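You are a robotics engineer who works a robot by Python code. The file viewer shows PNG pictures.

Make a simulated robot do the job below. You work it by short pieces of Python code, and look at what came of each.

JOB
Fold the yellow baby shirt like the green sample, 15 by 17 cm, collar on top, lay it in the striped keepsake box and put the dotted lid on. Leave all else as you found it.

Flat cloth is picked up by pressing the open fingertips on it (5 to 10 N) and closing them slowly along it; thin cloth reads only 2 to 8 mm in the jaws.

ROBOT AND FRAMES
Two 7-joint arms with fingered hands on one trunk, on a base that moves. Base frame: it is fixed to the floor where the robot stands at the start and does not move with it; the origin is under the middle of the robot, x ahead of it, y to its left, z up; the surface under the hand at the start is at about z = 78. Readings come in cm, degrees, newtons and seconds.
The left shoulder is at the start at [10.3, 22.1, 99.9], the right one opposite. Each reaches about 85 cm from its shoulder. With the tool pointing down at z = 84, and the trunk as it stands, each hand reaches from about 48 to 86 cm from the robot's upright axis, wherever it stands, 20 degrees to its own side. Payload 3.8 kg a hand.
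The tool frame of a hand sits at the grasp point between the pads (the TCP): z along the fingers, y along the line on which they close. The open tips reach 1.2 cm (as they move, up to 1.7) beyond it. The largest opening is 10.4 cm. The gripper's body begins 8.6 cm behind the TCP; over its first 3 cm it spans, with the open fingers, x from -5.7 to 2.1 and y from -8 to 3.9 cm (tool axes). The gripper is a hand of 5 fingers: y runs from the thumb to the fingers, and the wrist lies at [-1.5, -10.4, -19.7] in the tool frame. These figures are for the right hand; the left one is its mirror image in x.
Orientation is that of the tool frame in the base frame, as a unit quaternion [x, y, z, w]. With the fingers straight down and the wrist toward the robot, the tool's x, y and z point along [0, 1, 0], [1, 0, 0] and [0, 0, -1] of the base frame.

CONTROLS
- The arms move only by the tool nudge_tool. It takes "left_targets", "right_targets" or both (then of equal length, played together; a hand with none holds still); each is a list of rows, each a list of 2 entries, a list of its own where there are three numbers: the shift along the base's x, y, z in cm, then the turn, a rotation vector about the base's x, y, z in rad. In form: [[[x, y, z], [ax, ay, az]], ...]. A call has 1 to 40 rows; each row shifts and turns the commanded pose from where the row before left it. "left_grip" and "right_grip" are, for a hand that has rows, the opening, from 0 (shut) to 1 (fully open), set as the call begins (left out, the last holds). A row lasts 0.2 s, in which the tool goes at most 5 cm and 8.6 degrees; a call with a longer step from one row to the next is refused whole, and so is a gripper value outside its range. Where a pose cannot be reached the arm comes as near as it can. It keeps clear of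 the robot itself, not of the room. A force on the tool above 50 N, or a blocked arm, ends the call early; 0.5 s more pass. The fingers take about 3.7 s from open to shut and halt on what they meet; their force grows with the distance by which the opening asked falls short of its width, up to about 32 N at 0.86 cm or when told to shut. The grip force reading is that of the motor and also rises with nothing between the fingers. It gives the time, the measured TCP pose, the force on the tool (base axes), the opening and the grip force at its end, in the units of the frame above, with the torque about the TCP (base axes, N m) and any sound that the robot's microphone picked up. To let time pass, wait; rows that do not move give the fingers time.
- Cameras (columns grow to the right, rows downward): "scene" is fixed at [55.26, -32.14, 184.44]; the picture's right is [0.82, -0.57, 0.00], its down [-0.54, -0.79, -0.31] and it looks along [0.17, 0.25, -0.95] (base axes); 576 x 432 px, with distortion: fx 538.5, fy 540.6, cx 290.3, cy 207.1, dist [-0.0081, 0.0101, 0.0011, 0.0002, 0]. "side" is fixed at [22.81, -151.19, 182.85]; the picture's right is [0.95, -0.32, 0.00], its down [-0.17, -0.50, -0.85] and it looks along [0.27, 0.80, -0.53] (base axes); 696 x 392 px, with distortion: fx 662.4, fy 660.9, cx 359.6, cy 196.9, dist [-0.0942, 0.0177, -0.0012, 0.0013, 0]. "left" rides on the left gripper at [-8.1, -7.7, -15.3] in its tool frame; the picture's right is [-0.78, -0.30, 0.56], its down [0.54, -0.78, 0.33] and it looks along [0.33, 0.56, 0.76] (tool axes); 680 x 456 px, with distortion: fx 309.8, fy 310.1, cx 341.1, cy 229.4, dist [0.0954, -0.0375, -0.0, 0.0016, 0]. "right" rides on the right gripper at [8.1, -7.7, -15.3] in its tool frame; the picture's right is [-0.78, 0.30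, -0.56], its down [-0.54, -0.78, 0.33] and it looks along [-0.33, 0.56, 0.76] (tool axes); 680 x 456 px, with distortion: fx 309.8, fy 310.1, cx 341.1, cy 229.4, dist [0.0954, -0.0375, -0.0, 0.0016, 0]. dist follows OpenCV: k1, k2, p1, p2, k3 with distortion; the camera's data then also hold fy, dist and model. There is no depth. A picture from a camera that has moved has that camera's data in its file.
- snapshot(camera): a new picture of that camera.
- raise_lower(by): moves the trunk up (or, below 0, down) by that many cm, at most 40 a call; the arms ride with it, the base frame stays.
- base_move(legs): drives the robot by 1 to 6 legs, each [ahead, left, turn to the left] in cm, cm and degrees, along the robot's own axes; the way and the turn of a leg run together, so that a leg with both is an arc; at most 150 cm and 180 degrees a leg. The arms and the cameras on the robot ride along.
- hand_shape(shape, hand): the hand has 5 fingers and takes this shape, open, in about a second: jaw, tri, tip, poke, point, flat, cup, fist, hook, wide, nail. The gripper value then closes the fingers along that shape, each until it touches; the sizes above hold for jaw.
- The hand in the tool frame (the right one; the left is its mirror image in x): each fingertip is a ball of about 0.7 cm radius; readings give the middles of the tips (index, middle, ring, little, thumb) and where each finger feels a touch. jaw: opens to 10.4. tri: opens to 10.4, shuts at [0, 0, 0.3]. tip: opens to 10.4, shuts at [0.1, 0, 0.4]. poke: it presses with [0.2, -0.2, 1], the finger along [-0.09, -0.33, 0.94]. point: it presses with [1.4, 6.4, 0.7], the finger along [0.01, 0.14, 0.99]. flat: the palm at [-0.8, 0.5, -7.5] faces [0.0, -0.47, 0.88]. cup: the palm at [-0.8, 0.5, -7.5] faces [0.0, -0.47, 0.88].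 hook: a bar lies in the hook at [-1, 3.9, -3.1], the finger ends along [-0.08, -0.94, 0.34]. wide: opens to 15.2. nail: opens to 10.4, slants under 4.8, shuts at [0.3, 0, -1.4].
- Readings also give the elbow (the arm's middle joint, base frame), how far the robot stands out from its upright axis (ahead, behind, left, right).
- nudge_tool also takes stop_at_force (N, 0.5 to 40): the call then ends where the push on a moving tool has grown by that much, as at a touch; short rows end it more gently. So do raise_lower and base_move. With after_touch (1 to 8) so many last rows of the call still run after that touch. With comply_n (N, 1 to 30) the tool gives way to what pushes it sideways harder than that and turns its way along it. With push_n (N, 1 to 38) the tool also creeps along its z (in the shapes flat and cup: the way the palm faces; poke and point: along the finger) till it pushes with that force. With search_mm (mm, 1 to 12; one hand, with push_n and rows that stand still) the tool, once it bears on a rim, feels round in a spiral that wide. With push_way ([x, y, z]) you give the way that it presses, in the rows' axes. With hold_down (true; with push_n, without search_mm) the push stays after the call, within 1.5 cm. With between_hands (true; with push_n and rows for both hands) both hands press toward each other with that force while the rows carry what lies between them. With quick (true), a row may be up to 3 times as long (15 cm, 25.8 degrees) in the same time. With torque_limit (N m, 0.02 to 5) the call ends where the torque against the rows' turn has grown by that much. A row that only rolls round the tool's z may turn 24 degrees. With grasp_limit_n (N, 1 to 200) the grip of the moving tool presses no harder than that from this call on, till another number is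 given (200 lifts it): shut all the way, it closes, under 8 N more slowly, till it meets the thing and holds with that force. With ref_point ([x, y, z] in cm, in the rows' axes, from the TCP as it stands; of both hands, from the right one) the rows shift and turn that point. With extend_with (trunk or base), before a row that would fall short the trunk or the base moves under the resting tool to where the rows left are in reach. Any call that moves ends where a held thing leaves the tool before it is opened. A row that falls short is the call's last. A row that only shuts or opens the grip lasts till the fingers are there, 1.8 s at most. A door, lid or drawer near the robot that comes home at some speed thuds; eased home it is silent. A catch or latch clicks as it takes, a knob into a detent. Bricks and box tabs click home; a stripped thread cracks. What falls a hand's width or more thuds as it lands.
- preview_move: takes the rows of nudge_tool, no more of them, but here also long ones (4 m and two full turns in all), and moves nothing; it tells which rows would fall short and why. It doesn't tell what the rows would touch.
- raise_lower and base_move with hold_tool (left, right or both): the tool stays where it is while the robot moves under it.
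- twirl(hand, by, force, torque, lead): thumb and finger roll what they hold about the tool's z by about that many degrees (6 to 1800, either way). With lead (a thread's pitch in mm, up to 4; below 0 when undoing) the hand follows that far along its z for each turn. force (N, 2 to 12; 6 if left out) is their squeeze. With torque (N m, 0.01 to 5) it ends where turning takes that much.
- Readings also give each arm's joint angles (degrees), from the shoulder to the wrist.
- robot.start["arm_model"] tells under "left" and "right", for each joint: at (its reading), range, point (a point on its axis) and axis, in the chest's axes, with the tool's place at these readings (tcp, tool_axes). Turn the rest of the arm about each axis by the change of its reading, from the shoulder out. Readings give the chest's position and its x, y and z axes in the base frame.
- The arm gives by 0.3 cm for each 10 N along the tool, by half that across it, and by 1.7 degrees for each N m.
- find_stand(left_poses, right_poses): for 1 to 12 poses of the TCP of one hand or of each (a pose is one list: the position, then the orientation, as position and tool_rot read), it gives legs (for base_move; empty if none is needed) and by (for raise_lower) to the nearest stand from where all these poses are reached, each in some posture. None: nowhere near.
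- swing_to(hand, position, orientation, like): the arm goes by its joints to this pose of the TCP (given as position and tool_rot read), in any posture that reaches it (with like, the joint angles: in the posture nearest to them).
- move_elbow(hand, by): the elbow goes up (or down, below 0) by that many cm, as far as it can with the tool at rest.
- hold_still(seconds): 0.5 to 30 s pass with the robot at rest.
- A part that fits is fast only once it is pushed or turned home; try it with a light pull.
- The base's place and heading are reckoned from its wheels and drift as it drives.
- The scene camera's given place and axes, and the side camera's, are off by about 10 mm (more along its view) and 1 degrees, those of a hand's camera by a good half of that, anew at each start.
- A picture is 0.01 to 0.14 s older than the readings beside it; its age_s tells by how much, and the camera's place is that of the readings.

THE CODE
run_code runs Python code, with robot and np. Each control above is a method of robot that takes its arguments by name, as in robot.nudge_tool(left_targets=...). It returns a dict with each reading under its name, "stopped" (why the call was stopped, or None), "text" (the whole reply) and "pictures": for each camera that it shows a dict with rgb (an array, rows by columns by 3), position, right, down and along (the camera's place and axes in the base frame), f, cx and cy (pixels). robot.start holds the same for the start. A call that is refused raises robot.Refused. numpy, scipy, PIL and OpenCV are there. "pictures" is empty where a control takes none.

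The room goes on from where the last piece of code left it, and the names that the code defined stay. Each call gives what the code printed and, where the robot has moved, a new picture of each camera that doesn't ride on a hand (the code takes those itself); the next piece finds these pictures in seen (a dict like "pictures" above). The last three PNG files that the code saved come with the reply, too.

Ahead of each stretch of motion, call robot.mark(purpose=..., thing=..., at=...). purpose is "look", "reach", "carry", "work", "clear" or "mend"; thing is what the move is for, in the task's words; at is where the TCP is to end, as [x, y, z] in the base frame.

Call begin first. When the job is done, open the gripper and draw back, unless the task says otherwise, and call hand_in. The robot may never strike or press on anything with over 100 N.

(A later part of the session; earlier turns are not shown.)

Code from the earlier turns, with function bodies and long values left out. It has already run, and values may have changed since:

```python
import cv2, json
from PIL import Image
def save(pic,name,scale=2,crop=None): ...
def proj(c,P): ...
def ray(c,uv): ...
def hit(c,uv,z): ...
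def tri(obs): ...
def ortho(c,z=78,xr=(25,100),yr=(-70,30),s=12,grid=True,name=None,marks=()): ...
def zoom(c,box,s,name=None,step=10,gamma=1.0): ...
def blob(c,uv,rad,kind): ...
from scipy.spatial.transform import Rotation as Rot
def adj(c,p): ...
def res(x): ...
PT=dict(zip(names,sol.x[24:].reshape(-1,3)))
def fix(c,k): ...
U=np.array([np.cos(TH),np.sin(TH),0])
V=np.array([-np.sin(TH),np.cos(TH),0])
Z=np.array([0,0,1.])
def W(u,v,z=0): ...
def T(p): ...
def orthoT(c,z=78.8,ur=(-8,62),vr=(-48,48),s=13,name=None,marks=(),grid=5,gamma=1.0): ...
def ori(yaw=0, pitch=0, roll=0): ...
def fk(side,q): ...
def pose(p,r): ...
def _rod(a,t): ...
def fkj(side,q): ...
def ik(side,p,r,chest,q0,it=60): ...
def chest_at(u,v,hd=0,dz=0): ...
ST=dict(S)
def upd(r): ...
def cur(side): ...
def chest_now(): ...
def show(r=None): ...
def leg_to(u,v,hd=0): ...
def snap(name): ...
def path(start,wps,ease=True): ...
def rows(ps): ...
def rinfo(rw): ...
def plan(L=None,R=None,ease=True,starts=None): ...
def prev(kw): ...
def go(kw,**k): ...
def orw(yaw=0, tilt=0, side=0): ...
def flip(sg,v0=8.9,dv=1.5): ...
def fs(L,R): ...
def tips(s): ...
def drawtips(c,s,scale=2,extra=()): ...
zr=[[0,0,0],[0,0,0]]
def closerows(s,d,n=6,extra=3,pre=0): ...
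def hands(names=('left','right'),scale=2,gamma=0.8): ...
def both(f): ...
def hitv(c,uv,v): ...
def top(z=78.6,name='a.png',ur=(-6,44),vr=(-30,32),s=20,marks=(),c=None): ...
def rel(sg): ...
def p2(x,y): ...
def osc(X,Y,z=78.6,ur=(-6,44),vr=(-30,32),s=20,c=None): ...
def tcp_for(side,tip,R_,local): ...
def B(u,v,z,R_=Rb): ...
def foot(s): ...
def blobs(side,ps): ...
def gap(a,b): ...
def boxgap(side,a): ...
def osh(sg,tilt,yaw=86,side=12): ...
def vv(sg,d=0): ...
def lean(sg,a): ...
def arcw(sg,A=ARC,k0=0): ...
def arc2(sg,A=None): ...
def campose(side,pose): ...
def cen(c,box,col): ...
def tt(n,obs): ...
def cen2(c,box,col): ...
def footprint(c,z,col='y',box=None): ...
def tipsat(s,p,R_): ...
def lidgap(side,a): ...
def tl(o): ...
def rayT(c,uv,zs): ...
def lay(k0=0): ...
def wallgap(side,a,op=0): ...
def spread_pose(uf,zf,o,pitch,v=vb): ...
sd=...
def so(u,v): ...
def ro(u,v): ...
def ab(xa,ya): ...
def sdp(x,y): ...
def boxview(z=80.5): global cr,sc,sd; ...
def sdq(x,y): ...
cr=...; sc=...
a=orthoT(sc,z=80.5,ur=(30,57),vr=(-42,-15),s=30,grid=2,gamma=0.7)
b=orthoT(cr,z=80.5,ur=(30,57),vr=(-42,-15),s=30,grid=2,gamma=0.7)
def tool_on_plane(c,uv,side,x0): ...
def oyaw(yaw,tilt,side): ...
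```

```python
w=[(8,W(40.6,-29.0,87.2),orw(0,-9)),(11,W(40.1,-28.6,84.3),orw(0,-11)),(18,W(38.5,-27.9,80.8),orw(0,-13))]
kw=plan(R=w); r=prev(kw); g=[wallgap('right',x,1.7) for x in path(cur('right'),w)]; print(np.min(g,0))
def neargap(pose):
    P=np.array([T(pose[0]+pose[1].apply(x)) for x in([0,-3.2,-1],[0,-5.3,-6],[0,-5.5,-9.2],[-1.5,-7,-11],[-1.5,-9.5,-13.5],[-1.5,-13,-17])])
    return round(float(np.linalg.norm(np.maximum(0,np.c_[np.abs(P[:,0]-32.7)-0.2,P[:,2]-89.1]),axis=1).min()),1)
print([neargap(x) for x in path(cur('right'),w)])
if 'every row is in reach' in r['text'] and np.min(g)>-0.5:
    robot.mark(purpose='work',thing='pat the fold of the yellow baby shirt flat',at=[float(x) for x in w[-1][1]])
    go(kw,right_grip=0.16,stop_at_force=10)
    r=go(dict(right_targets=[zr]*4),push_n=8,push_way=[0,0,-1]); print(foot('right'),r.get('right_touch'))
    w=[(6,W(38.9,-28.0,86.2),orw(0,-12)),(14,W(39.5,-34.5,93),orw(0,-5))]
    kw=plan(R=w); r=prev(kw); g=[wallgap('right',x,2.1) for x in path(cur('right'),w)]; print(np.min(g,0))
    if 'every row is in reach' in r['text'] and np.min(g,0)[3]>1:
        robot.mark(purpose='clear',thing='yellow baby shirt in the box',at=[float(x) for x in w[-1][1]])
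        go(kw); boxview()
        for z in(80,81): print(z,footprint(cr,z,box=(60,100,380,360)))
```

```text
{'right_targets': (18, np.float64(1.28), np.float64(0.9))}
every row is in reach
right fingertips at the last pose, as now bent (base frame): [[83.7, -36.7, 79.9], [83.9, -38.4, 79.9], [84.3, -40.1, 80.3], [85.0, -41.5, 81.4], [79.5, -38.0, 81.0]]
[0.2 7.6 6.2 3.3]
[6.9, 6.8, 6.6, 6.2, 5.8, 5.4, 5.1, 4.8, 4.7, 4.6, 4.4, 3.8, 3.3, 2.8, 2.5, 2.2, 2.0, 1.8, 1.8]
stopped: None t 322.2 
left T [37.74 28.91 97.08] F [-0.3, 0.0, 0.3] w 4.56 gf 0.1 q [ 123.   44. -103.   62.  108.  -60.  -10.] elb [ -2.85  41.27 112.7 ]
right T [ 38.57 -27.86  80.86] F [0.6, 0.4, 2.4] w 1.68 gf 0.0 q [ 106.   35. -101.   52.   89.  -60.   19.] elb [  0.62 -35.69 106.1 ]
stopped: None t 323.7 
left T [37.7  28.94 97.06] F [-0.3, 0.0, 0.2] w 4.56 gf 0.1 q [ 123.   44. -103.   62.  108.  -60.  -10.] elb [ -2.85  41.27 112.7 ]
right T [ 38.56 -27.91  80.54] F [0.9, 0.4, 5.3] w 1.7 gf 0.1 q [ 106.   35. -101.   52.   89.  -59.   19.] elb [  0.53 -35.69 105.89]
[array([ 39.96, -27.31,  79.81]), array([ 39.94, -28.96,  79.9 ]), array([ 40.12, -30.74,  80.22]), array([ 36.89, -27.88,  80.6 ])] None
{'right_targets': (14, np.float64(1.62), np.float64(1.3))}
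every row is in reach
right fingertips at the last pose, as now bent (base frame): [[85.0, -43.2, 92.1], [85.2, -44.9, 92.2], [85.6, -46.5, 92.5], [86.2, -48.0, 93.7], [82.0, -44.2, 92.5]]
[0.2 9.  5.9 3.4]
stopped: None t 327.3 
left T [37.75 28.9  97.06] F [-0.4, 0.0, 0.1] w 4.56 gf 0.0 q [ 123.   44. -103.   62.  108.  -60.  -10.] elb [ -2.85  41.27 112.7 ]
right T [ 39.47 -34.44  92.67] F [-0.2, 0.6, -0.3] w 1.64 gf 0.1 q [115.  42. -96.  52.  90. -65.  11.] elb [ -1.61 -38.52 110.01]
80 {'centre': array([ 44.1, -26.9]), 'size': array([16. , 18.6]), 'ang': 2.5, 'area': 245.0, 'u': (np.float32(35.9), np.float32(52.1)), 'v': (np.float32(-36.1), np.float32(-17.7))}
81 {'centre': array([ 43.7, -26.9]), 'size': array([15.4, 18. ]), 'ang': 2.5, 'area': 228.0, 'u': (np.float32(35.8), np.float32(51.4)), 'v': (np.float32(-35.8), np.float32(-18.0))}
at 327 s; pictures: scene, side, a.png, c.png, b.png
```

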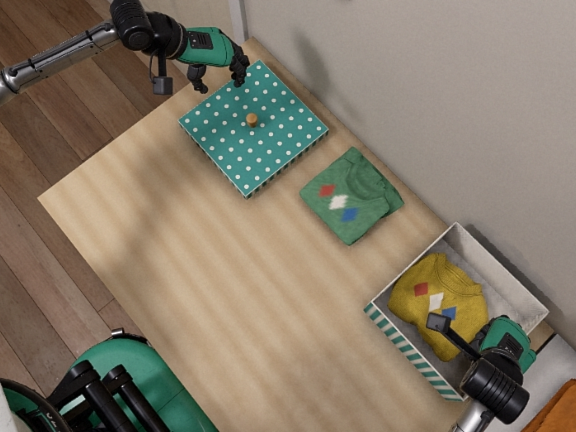

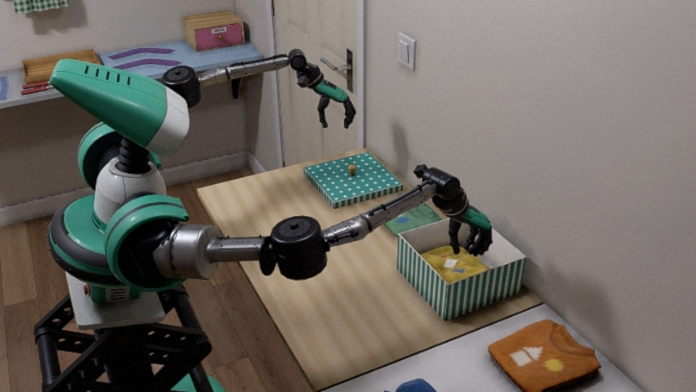

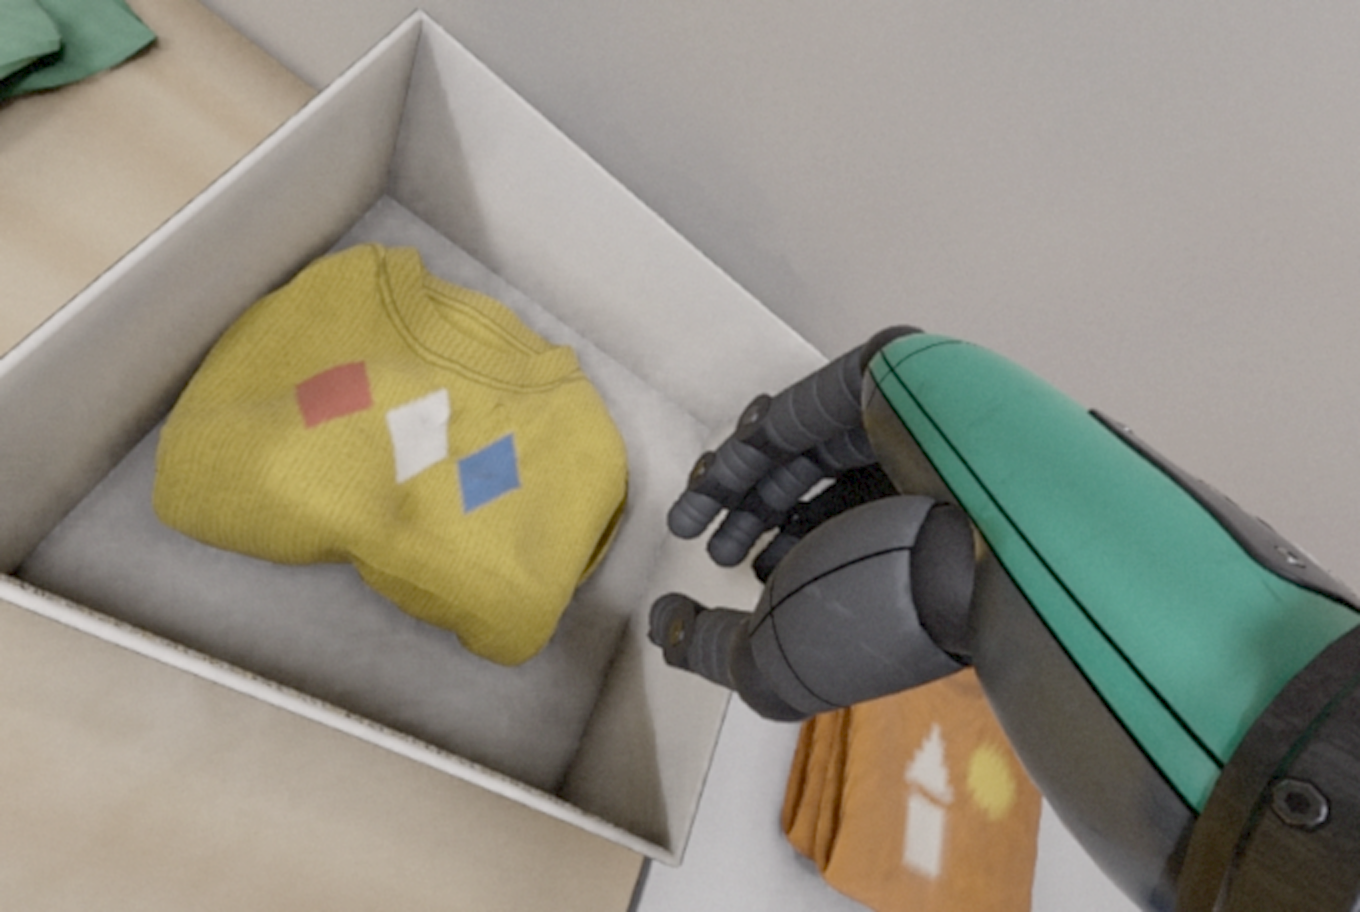

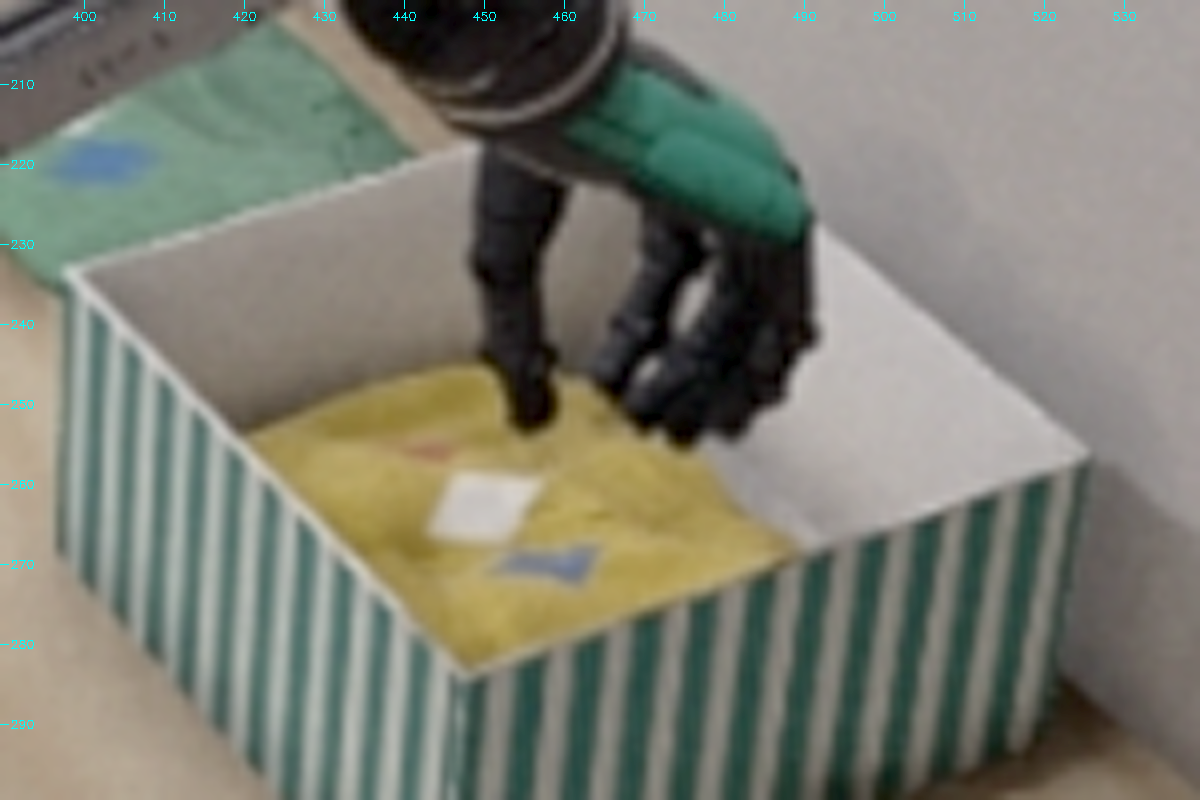

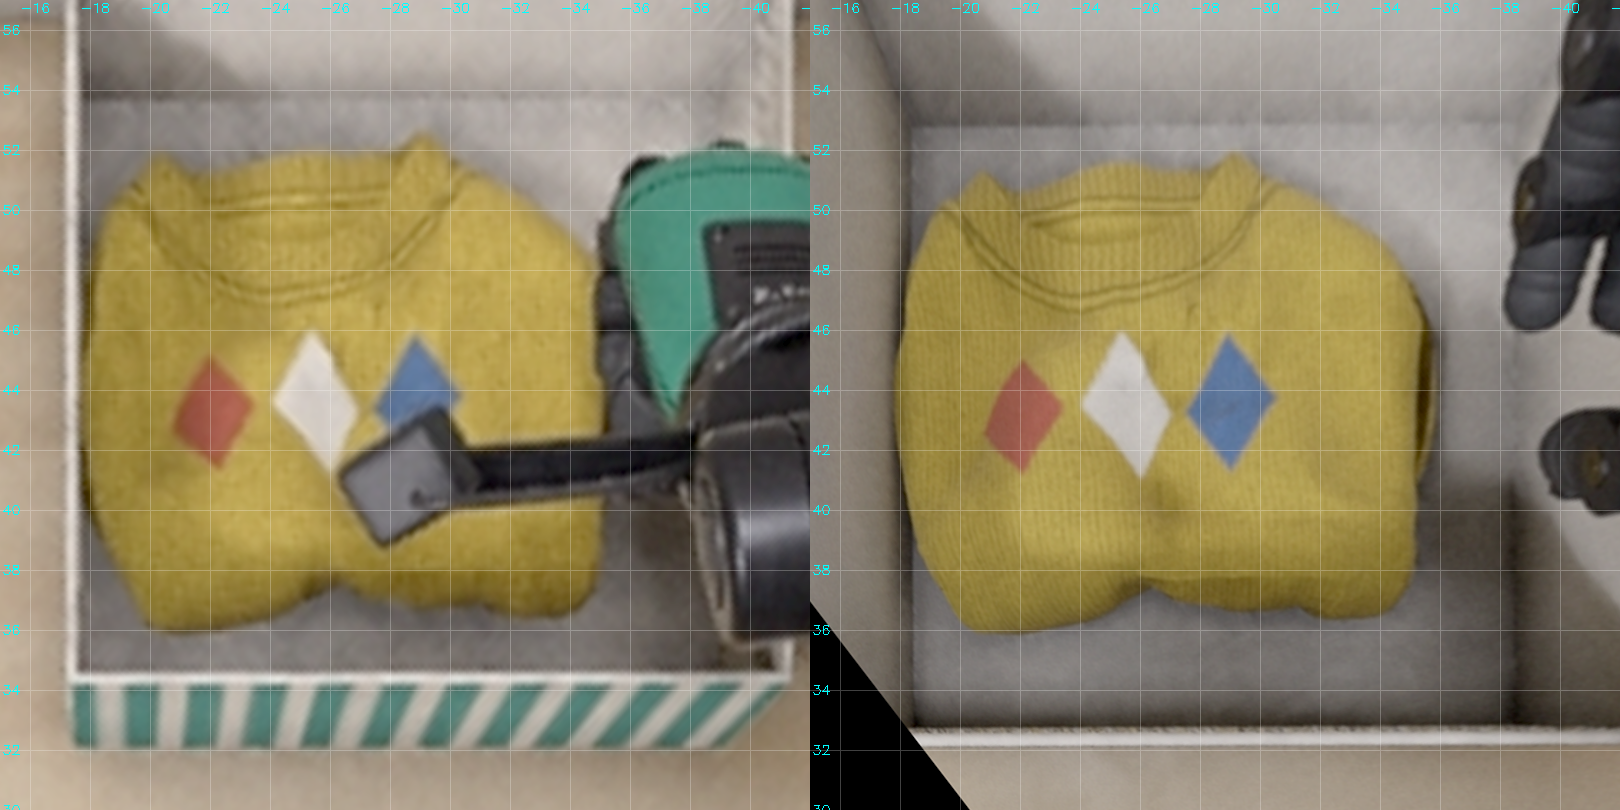

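```python
Rk=orw(-25)
wL=[(16,W(41.4,26.1,87.3),Rk)]
wR=[(6,W(34,-36,97),orw(0,3)),(16,W(20,-30,96),orw(10,15))]
kw=plan(L=wL,R=wR); r=prev(kw); print(min(min(wallgap('right',x,2)) for x in path(cur('right'),wR)))
if 'every row is in reach' in r['text']:
    robot.mark(purpose='reach',thing='knob of the dotted lid',at=[float(x) for x in W(41.4,26.1,83.0)])
    go(kw)
    cl=snap('left'); zoom(cl,(0,0,680,456),2,'a.png',step=0,gamma=0.8); zoom(cl,(310,250,430,370),8,'b.png',step=10,gamma=0.8)
    sc=snap('scene'); orthoT(sc,z=80.7,ur=(30,57),vr=(-42,-15),s=30,grid=2,gamma=0.7,name='c.png'); print(footprint(sc,80.7,box=(380,240,500,370)))
```

```text
{'left_targets': (16, np.float64(1.01), np.float64(0.1)), 'right_targets': (16, np.float64(2.06), np.float64(2.1))}
every row is in reach
left fingertips at the last pose, as now bent (base frame): [[79.4, 14.7, 86.9], [79.8, 16.4, 86.9], [80.3, 17.9, 87.2], [81.0, 19.3, 88.5], [73.6, 17.0, 87.0]]
right fingertips at the last pose, as now bent (base frame): [[65.1, -41.4, 96.0], [65.5, -43.0, 96.0], [66.1, -44.6, 96.5], [66.4, -46.0, 97.8], [62.3, -43.0, 95.3]]
3.1
stopped: None t 331.1 
left T [41.41 26.12 87.32] F [-0.2, 0.1, 0.3] w 4.56 gf 0.1 q [ 111.   36. -102.   53.  106.  -51.  -12.] elb [  0.24  38.04 108.3 ]
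right T [ 19.94 -30.04  95.94] F [0.2, 0.2, -0.2] w 1.64 gf 0.0 q [120.  91. -94. 127.  69. -55.  32.] elb [-22.5  -50.34 106.5 ]
{'centre': array([ 44.2, -27. ]), 'size': array([16.2, 18.3]), 'ang': 2.6, 'area': 244.0, 'u': (np.float32(35.9), np.float32(52.3)), 'v': (np.float32(-36.0), np.float32(-18.0))}
at 331 s; pictures: scene, side, a.png, b.png, c.png
```

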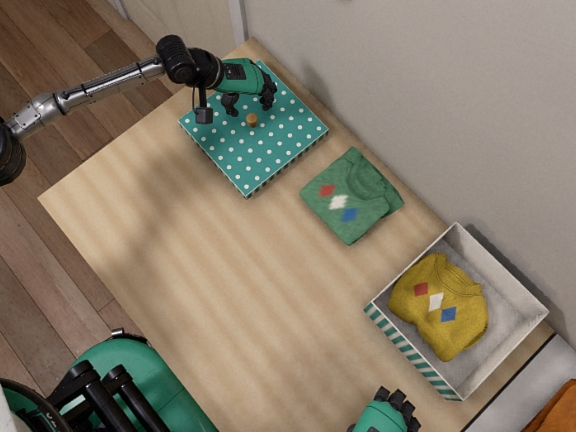

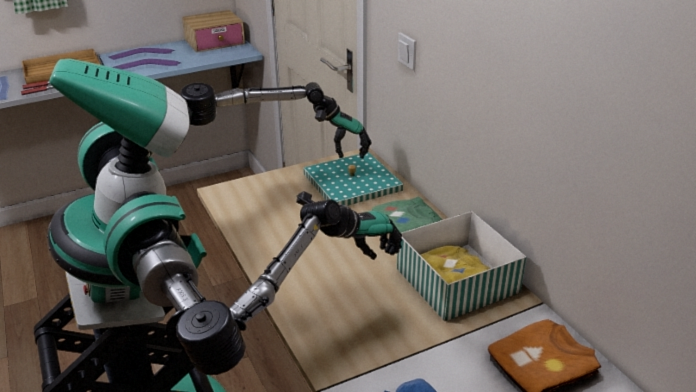

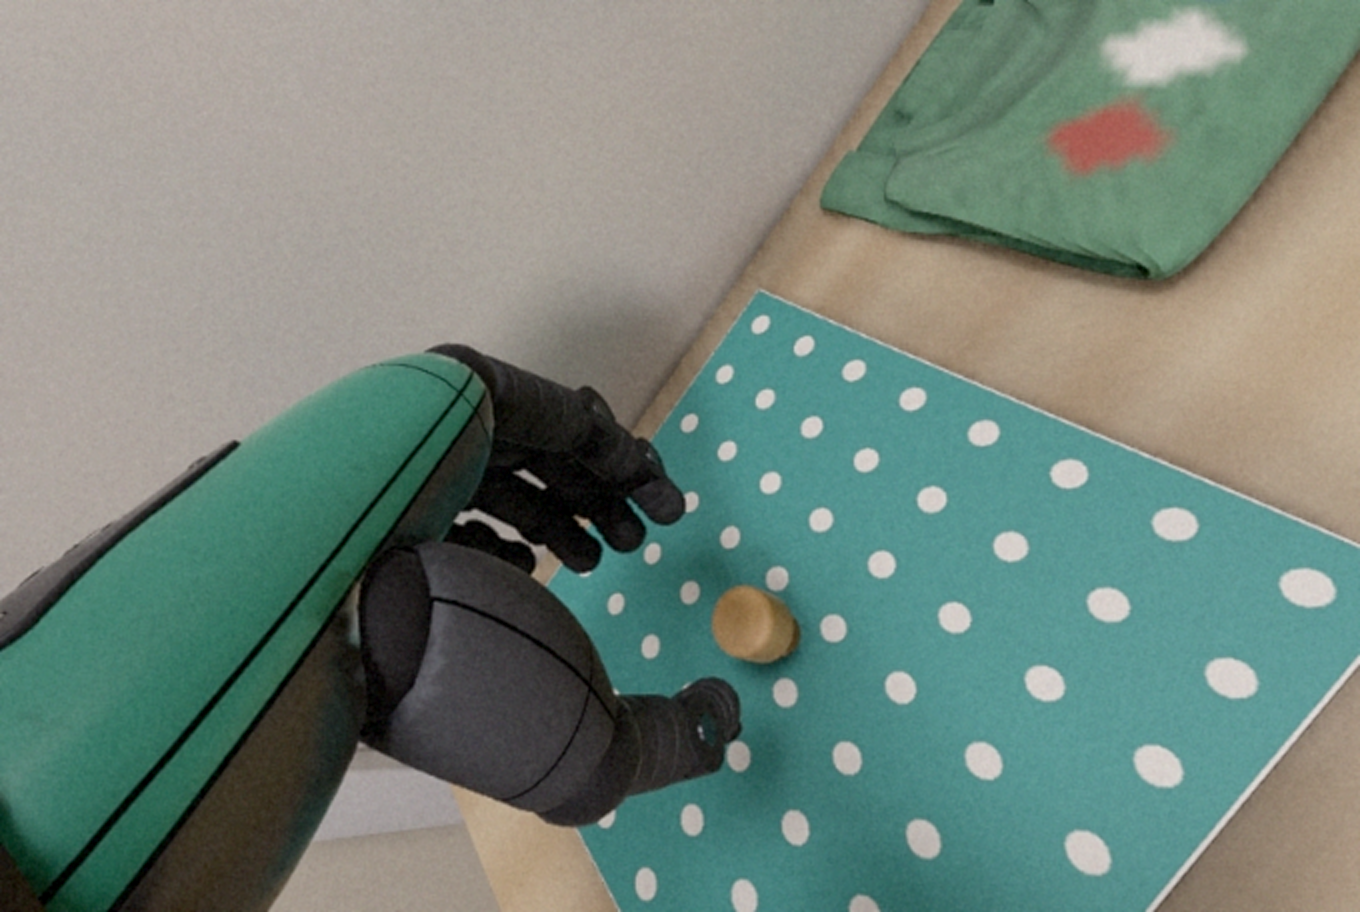

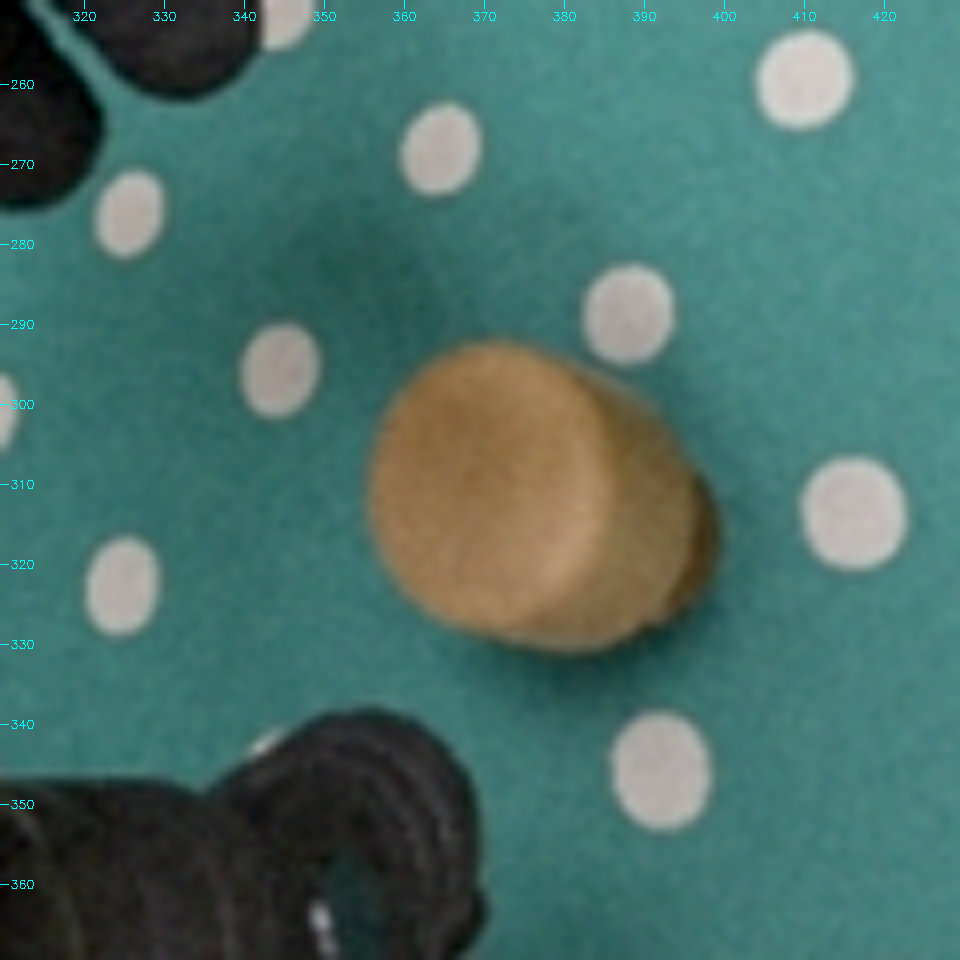

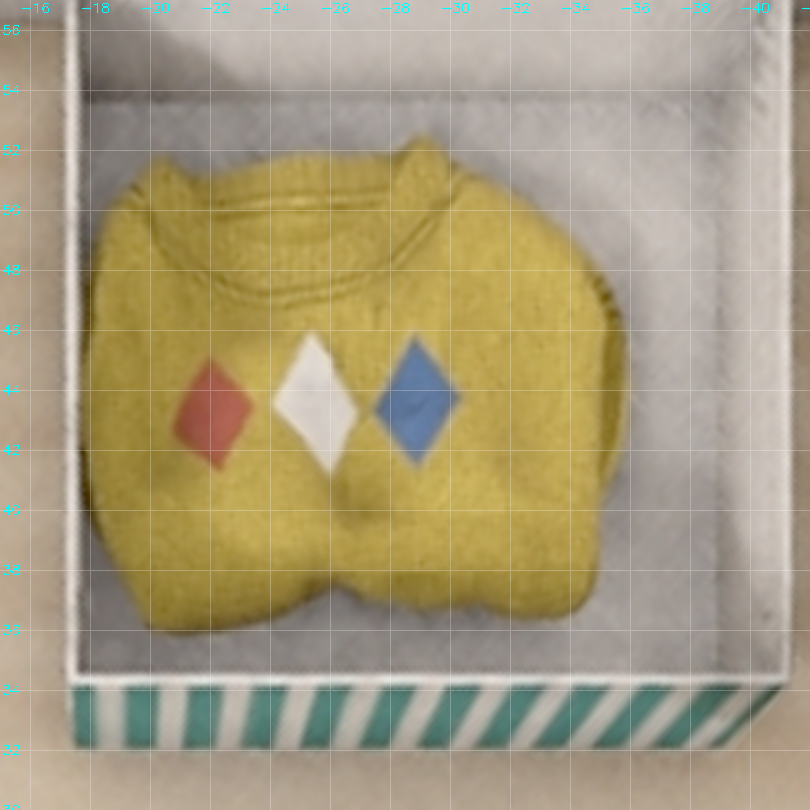

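```python
from scipy.optimize import least_squares
print({k:T(v).round(2).tolist() for k,v in PT.items() if k[0]=='d'})
D={k:PT[k] for k in('dFL','dFR','dNR','dNL')}
pitch_=np.mean([np.linalg.norm(D[a]-D[b]) for a,b in(('dFL','dFR'),('dFR','dNR'),('dNR','dNL'),('dNL','dFL'))])/7; print(pitch_)
GR=np.array([[(i-3.5)*pitch_,(j-3.5)*pitch_,0] for i in range(8) for j in range(8)])
RT=Rot.from_matrix(np.c_[U,V,Z])
def dots(c,amin=6,amax=900):
    im=c['rgb'].astype(float); R_,G_,B_=im[...,0],im[...,1],im[...,2]
    ratio=cv2.GaussianBlur(R_/np.maximum(G_,1),(0,0),0.6)
    teal=((ratio<0.72)&(B_>0.8*G_)).astype(np.uint8)
    n,lab,st,ce=cv2.connectedComponentsWithStats(1-teal,connectivity=4); out=[]
    for k in range(1,n):
        x,y,w_,h_,a=st[k]
        if a<amin or a>amax or x==0 or y==0 or x+w_>=im.shape[1] or y+h_>=im.shape[0] or a<0.55*w_*h_: continue
        m=cv2.dilate((lab==k).astype(np.uint8),np.ones((3,3),np.uint8))>0
        ring=(cv2.dilate(m.astype(np.uint8),np.ones((3,3),np.uint8))>0)&~m
        bg=np.median(R_[ring]); wt=np.clip(R_-bg,0,None)*m
        if wt.max()<35 or B_[lab==k].mean()<0.75*R_[lab==k].mean(): continue
        yy,xx=np.nonzero(m); out.append([np.average(xx,weights=wt[m]),np.average(yy,weights=wt[m])])
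    return np.array(out)
def lidfit(cams,p0,R0,tols=(14,6,3,2),flat=False):
    Ds=[dots(c) for c in cams]; x=np.zeros(6)
    def pts(x): return p0+x[:3]+(Rot.from_rotvec(x[3:])*R0).apply(GR)
    for tol in tols:
        M=[]
        for c,d in zip(cams,Ds):
            q=proj(c,pts(x)); dist=np.linalg.norm(d[:,None]-q[None],axis=-1); j=dist.argmin(1); ok=dist.min(1)<tol; M.append((c,d[ok],j[ok]))
        f=lambda x:np.concatenate([(proj(c,pts(x)[j])-d).ravel() for c,d,j in M]+([x[3:5]*1e3] if flat else []))
        s=least_squares(f,x,loss='soft_l1',f_scale=0.5); x=s.x
    R_=Rot.from_rotvec(x[3:])*R0; e=np.degrees((RT.inv()*R_).as_rotvec())
    print('lid',T(p0+x[:3]),'rot about u,v,z',e.round(2),'n',[len(m[1]) for m in M],'rms',np.sqrt(np.mean(s.fun**2)).round(2)); return p0+x[:3],R_
p0=np.mean(list(D.values()),0)
pl,Rl=lidfit([cl],p0,RT); ps,Rs_=lidfit([sc],p0,RT,tols=(4,2),flat=True)
top_=hit(cl,(370.7,310.5),pl[2]+3.04); print('knob top',T(top_), 'dia',np.linalg.norm(hit(cl,(370.7,292),pl[2]+3.04)-hit(cl,(370.7,329),pl[2]+3.04)))
for s_ in (0,):
    im=drawtips(cl,'left',2,extra=[pl,pl+Z*3.04,pl+Z*1.5]); Image.fromarray(im[400:850,550:950]).resize((800,900)).save('a.png')
```

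```text
{'dFL': [51.9, 36.26, 80.8], 'dFR': [51.63, 16.22, 80.81], 'dNR': [31.63, 16.44, 80.8], 'dNL': [31.9, 36.4, 80.81]}
2.857237669007542
lid [41.46 26.21 80.46] rot about u,v,z [ 0.34 -0.38 -0.74] n [39] rms 0.14
lid [41.72 26.33 80.69] rot about u,v,z [-0.   -0.   -0.65] n [45] rms 0.14
knob top [41.38 26.2  83.5 ] dia 2.412115353101655
at 331 s; pictures: a.png
```

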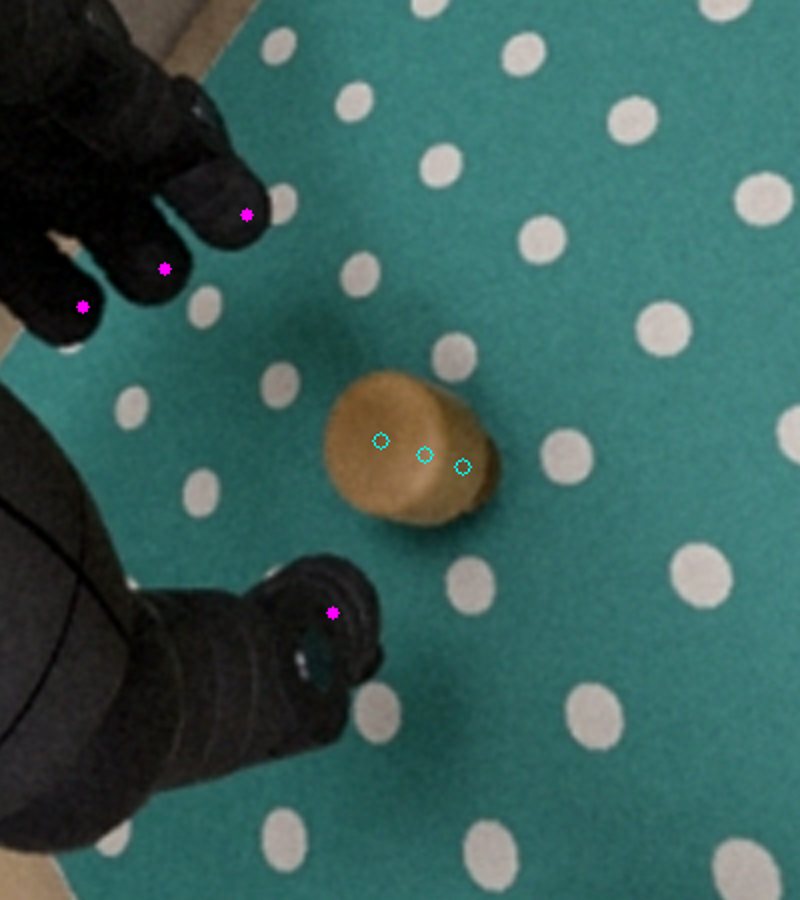

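```python
Rq=orw(-88,19,0); pq=W(44.9,-30.95,80.25)
wR=[(9,W(35,-30,95.5),orw(-38,18,0)),(17,W(44,-30.3,91),orw(-82,19,0)),(22,pq+Z*4.2+V*0.15,Rq),(27,pq,Rq)]
pk=W(41.36,26.07,83.05)
wL=[(10,pk,Rk),(27,pk,Rk)]
kw=plan(L=wL,R=wR); r=prev(kw)
def rgap(pose,o):
    k=6.05+(o-2.9)*(7.45-6.05)/7.5
    P=np.array([T(pose[0]+pose[1].apply(x)) for x in([0.6,k,-2],[-1.1,k,-2],[-2.8,k,-2.4],[-4.3,k-0.3,-3.5],[-4.3,o/2+1.3,-1.9])]); lo=P[:,2]<89.6
    return round(float((P[lo,1]+39.35).min()),1) if lo.any() else 9
P=path(cur('right'),wR); print([rgap(x,min(10.4,1.6+0.56*i)) for i,x in enumerate(P)]); print(np.min([wallgap('right',x,10.4) for x in P],0))
print([T(pq+Rq.apply(x)).round(1).tolist() for x in([0.6,5.9,0.3],[-1.1,5.9,0.4],[-2.8,6,0],[-4.3,5.7,-1.9],[0,-6,0.2])])
```

```text
{'left_targets': (27, np.float64(0.63), np.float64(0.1)), 'right_targets': (27, np.float64(2.24), np.float64(7.1))}
every row is in reach
left fingertips at the last pose, as now bent (base frame): [[79.3, 14.6, 82.7], [79.7, 16.3, 82.7], [80.3, 17.8, 83.0], [80.9, 19.3, 84.3], [73.6, 17.0, 82.8]]
right fingertips at the last pose, as now bent (base frame): [[89.5, -41.2, 80.1], [87.9, -41.4, 79.5], [86.2, -41.8, 79.4], [84.5, -42.3, 80.0], [88.3, -38.1, 80.0]]
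[9, 9, 9, 9, 9, 9, 9, 9, 9, 9, 9, 9, 9, 9, 9, 9, 9, 9, 9, 2.0, 1.1, 1.1, 1.0, 1.0, 0.9, 0.9, 0.9, 0.9]
[2.4 7.6 4.4 1.3]
[[45.8, -36.8, 80.2], [44.2, -36.9, 79.6], [42.5, -37.0, 79.4], [40.4, -36.8, 80.7], [44.8, -25.0, 80.0]]
at 331 s; pictures: scene, side
```

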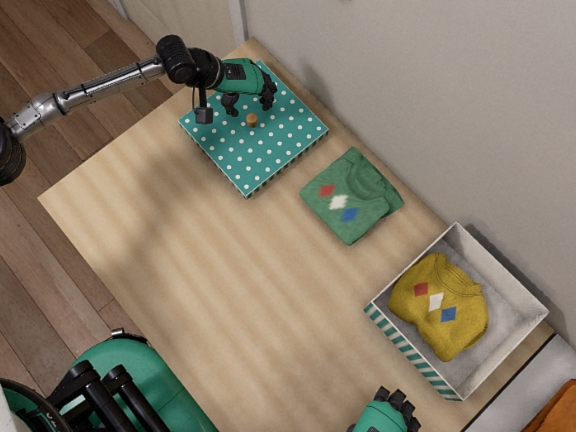

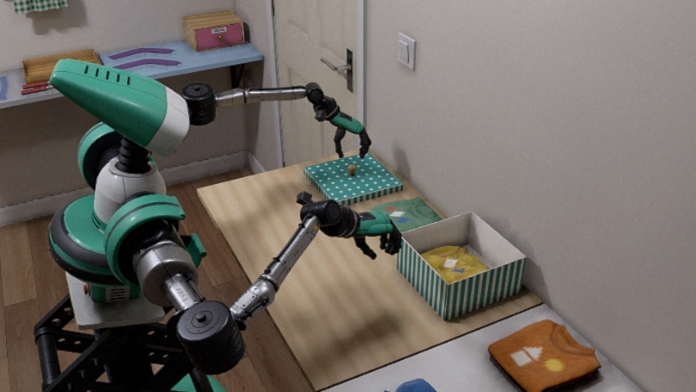

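```python
wR=[(9,W(35,-30,95.5),orw(-40,18,0)),(16,W(44,-30.4,90.5),orw(-83,19,0)),(20,pq+Z*5.5+V*0.3,Rq)]
wL=[(12,pk,Rk),(20,pk,Rk)]
kw=plan(L=wL,R=wR); r=prev(kw)
P=path(cur('right'),wR); print([rgap(x,min(10.4,1.6+0.56*i)) for i,x in enumerate(P)][-7:]); print(np.min([wallgap('right',x,10.4) for x in P],0))
if 'every row is in reach' in r['text'] and rinfo(kw['right_targets'])[2]<8.6:
    robot.mark(purpose='work',thing='tuck in the right sleeve edge of the yellow baby shirt',at=[float(x) for x in pq])
    go(kw,right_grip=1.0); print(foot('right'))
    cl,cr=hands(); sc=snap('scene'); orthoT(sc,z=88,ur=(30,57),vr=(-44,-15),s=30,grid=2,gamma=0.7,name='c.png')
```

```text
{'left_targets': (20, np.float64(0.53), np.float64(0.1)), 'right_targets': (20, np.float64(2.23), np.float64(7.5))}
every row is in reach
left fingertips at the last pose, as now bent (base frame): [[79.3, 14.6, 82.7], [79.7, 16.3, 82.7], [80.3, 17.8, 83.0], [80.9, 19.3, 84.3], [73.6, 17.0, 82.8]]
right fingertips at the last pose, as now bent (base frame): [[89.5, -40.9, 85.6], [87.9, -41.1, 85.0], [86.2, -41.5, 84.9], [84.4, -42.0, 85.5], [88.3, -37.8, 85.5]]
[9, 9, 9, 9, 1.2, 1.2, 1.2]
[3.9 7.6 6.2 1.6]
stopped: None t 335.4 
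left T [41.42 26.06 83.04] F [-0.1, 0.0, 0.1] w 4.56 gf 0.0 q [ 108.   36. -104.   54.  107.  -45.  -12.] elb [  0.33  38.05 106.81]
right T [ 44.93 -30.65  85.78] F [-0.2, 0.1, 0.1] w 9.62 gf 0.0 q [103.  12. -93.  25.  51. -80. 112.] elb [  4.2  -24.51 105.2 ]
[array([ 45.88, -36.16,  85.61]), array([ 44.08, -36.58,  85.04]), array([ 42.45, -36.66,  84.83]), array([ 44.8 , -24.69,  85.59])]
at 338 s; pictures: scene, side, a.png, b.png, c.png
```

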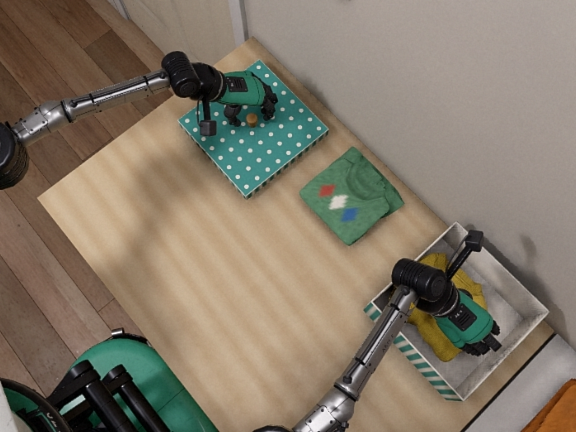

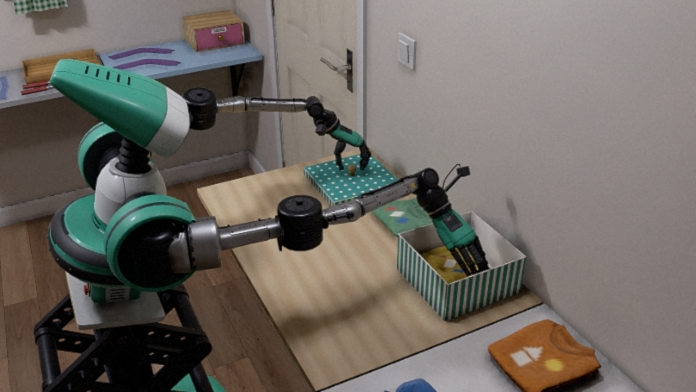

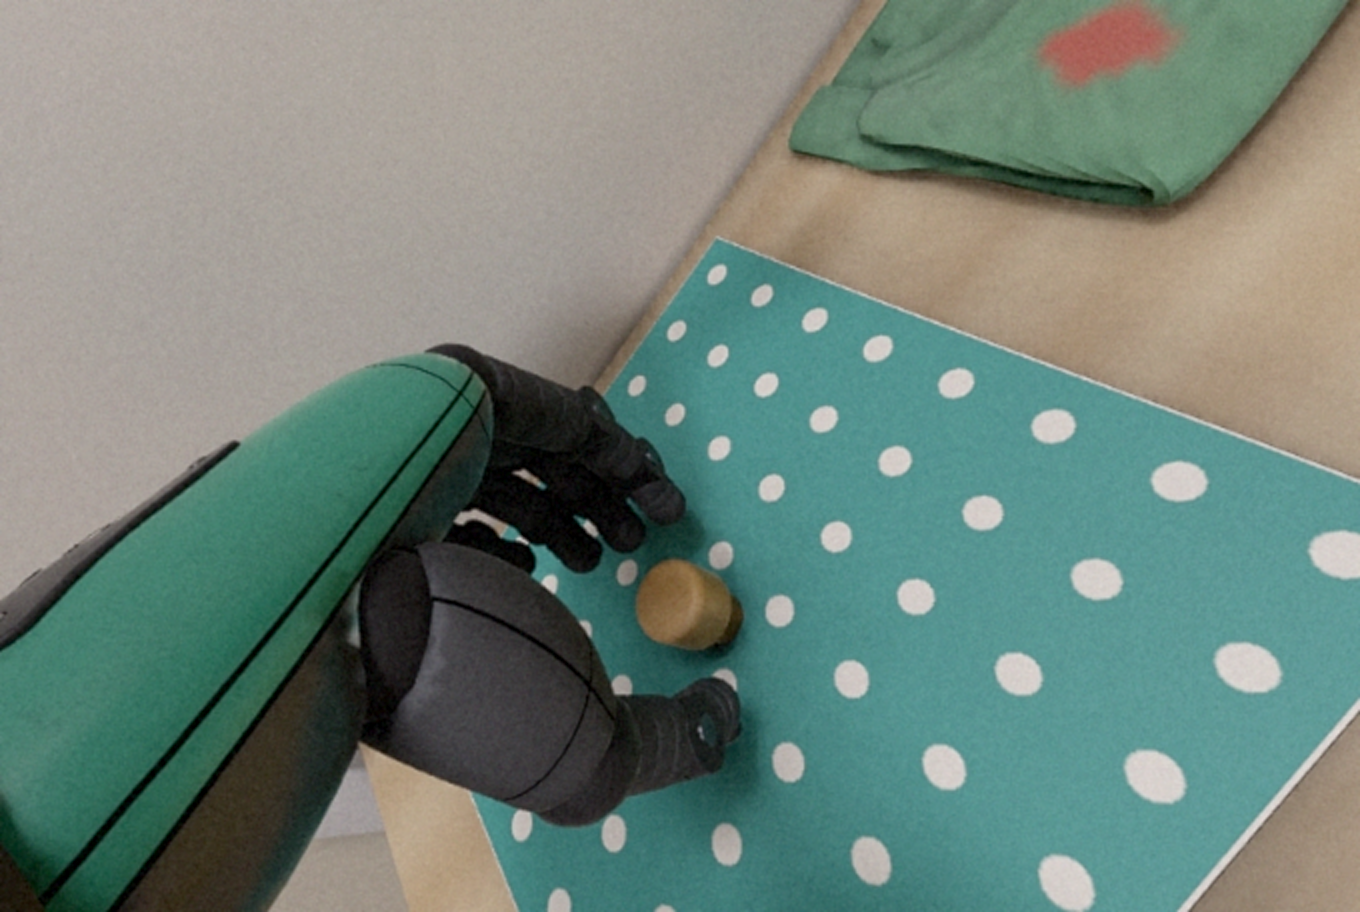

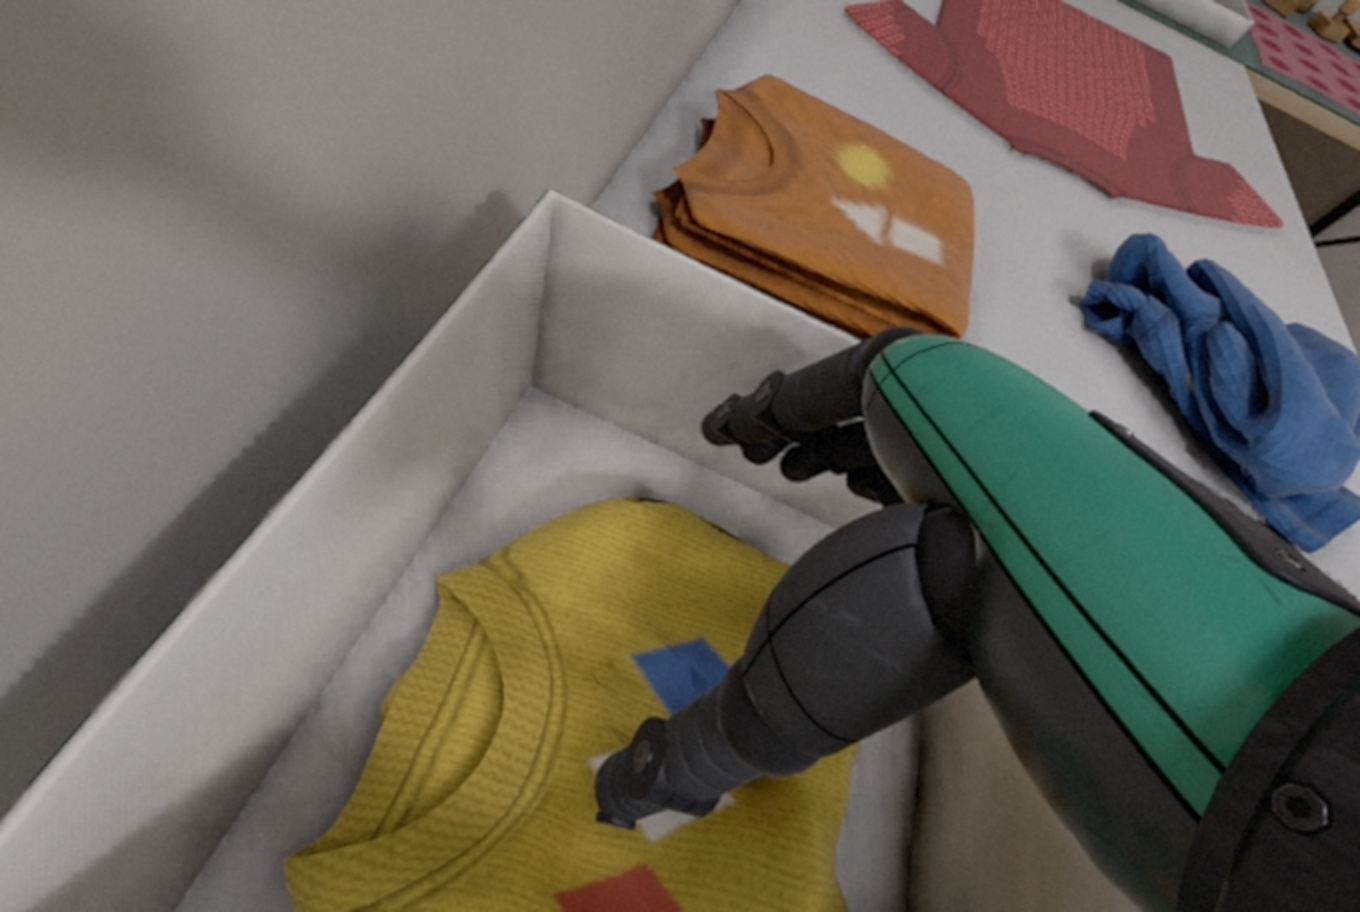

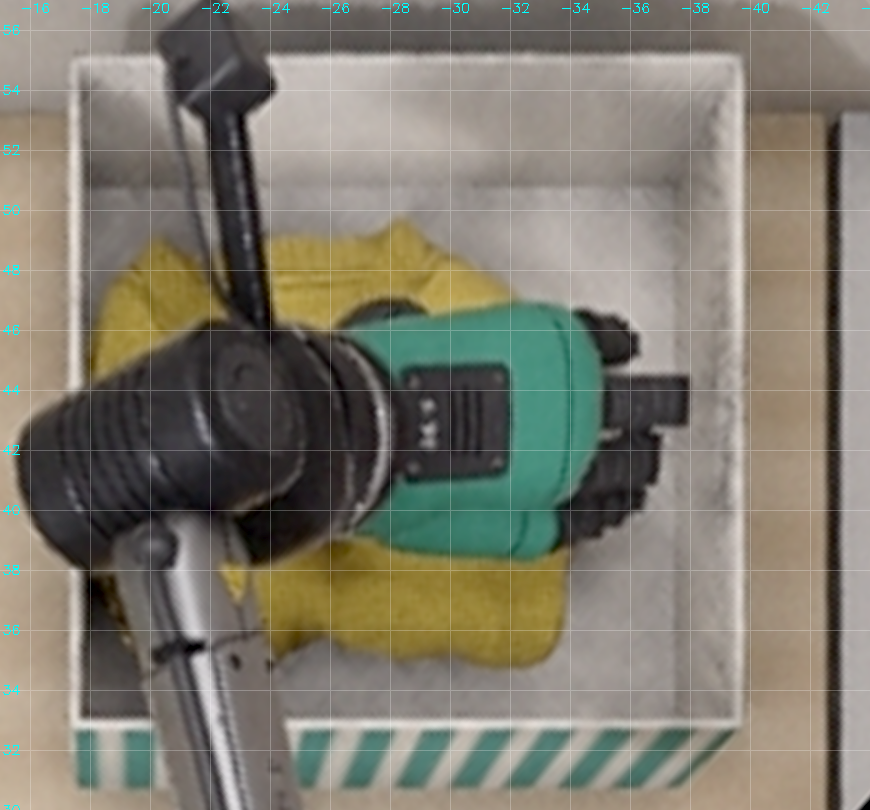

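```python
pq=W(44.9,-31.25,80.2)
kw=plan(R=[(3,pq+Z*3.6,Rq),(9,pq,Rq)]); r=prev(kw)
if 'every row is in reach' in r['text']:
    r=go(kw,stop_at_force=4); print(foot('right'),r.get('right_touch'))
    o0=ST['right_grip_width']
    rw=[[[round(float(x),3) for x in V*1.6/6],[0,0,0]]]*6+[zr]*2
    r=go(dict(left_targets=[zr]*8,right_targets=rw),right_grip=round((o0-3.0)/10.4,2),left_grip=0,grasp_limit_n=20); print(foot('right'),r.get('right_touch'),r.get('left_touch'),ST['left_fingertips'])
    cl,cr=hands(); sc=snap('scene'); orthoT(sc,z=80.5,ur=(30,57),vr=(-44,-15),s=30,grid=2,gamma=0.7,name='c.png',marks=foot('right'))
    pl,Rl=lidfit([cl],pl,Rl)
```

```text
{'right_targets': (9, np.float64(0.86), np.float64(0.2))}
every row is in reach
right fingertips at the last pose, as now bent (base frame): [[90.2, -45.4, 80.1], [88.6, -46.0, 79.5], [87.0, -46.3, 79.2], [85.0, -46.4, 80.5], [87.5, -34.1, 80.1]]
stopped: None t 343.4 
left T [41.4  26.07 83.05] F [0.0, -0.2, 0.1] w 4.56 gf 0.0 q [ 108.   36. -104.   54.  107.  -45.  -12.] elb [  0.33  38.05 106.81]
right T [ 44.91 -31.27  80.25] F [0.1, 0.4, 0.2] w 9.6 gf 0.1 q [ 98.  10. -92.  20.  49. -74. 113.] elb [  4.17 -23.48 102.5 ]
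[array([ 45.75, -36.9 ,  80.22]), array([ 44.07, -37.2 ,  79.48]), array([ 42.45, -37.28,  79.24]), array([ 44.78, -25.31,  80.09])] None
stopped: None t 345.7 
left T [41.41 26.05 83.03] F [-0.1, -0.1, 0.2] w 1.4 gf 14.1 q [ 108.   36. -104.   54.  107.  -45.  -12.] elb [  0.35  38.14 106.8 ]
right T [ 44.91 -29.7   80.2 ] F [0.1, -0.9, 0.4] w 4.0 gf 1.6 q [ 98.  10. -92.  22.  48. -76. 115.] elb [  4.12 -23.18 102.41]
[array([ 45.7 , -32.59,  80.05]), array([ 44.14, -32.82,  79.49]), array([ 42.39, -32.41,  79.39]), array([ 44.99, -27.53,  80.02])] None [[-0.45, 1.06, 0.42], [0.86, 1.07, 0.48], None, None, [0.14, -1.07, 0.35]] [[-0.69, 1.51, 0.39], [1.07, 1.47, 0.35], [2.69, 0.86, -0.03], [4.35, 0.9, -1.21], [-0.02, -1.6, 0.22]]
lid [41.47 26.19 80.47] rot about u,v,z [ 0.33 -0.31 -0.95] n [32] rms 0.17
at 348 s; pictures: scene, side, a.png, b.png, c.png
```

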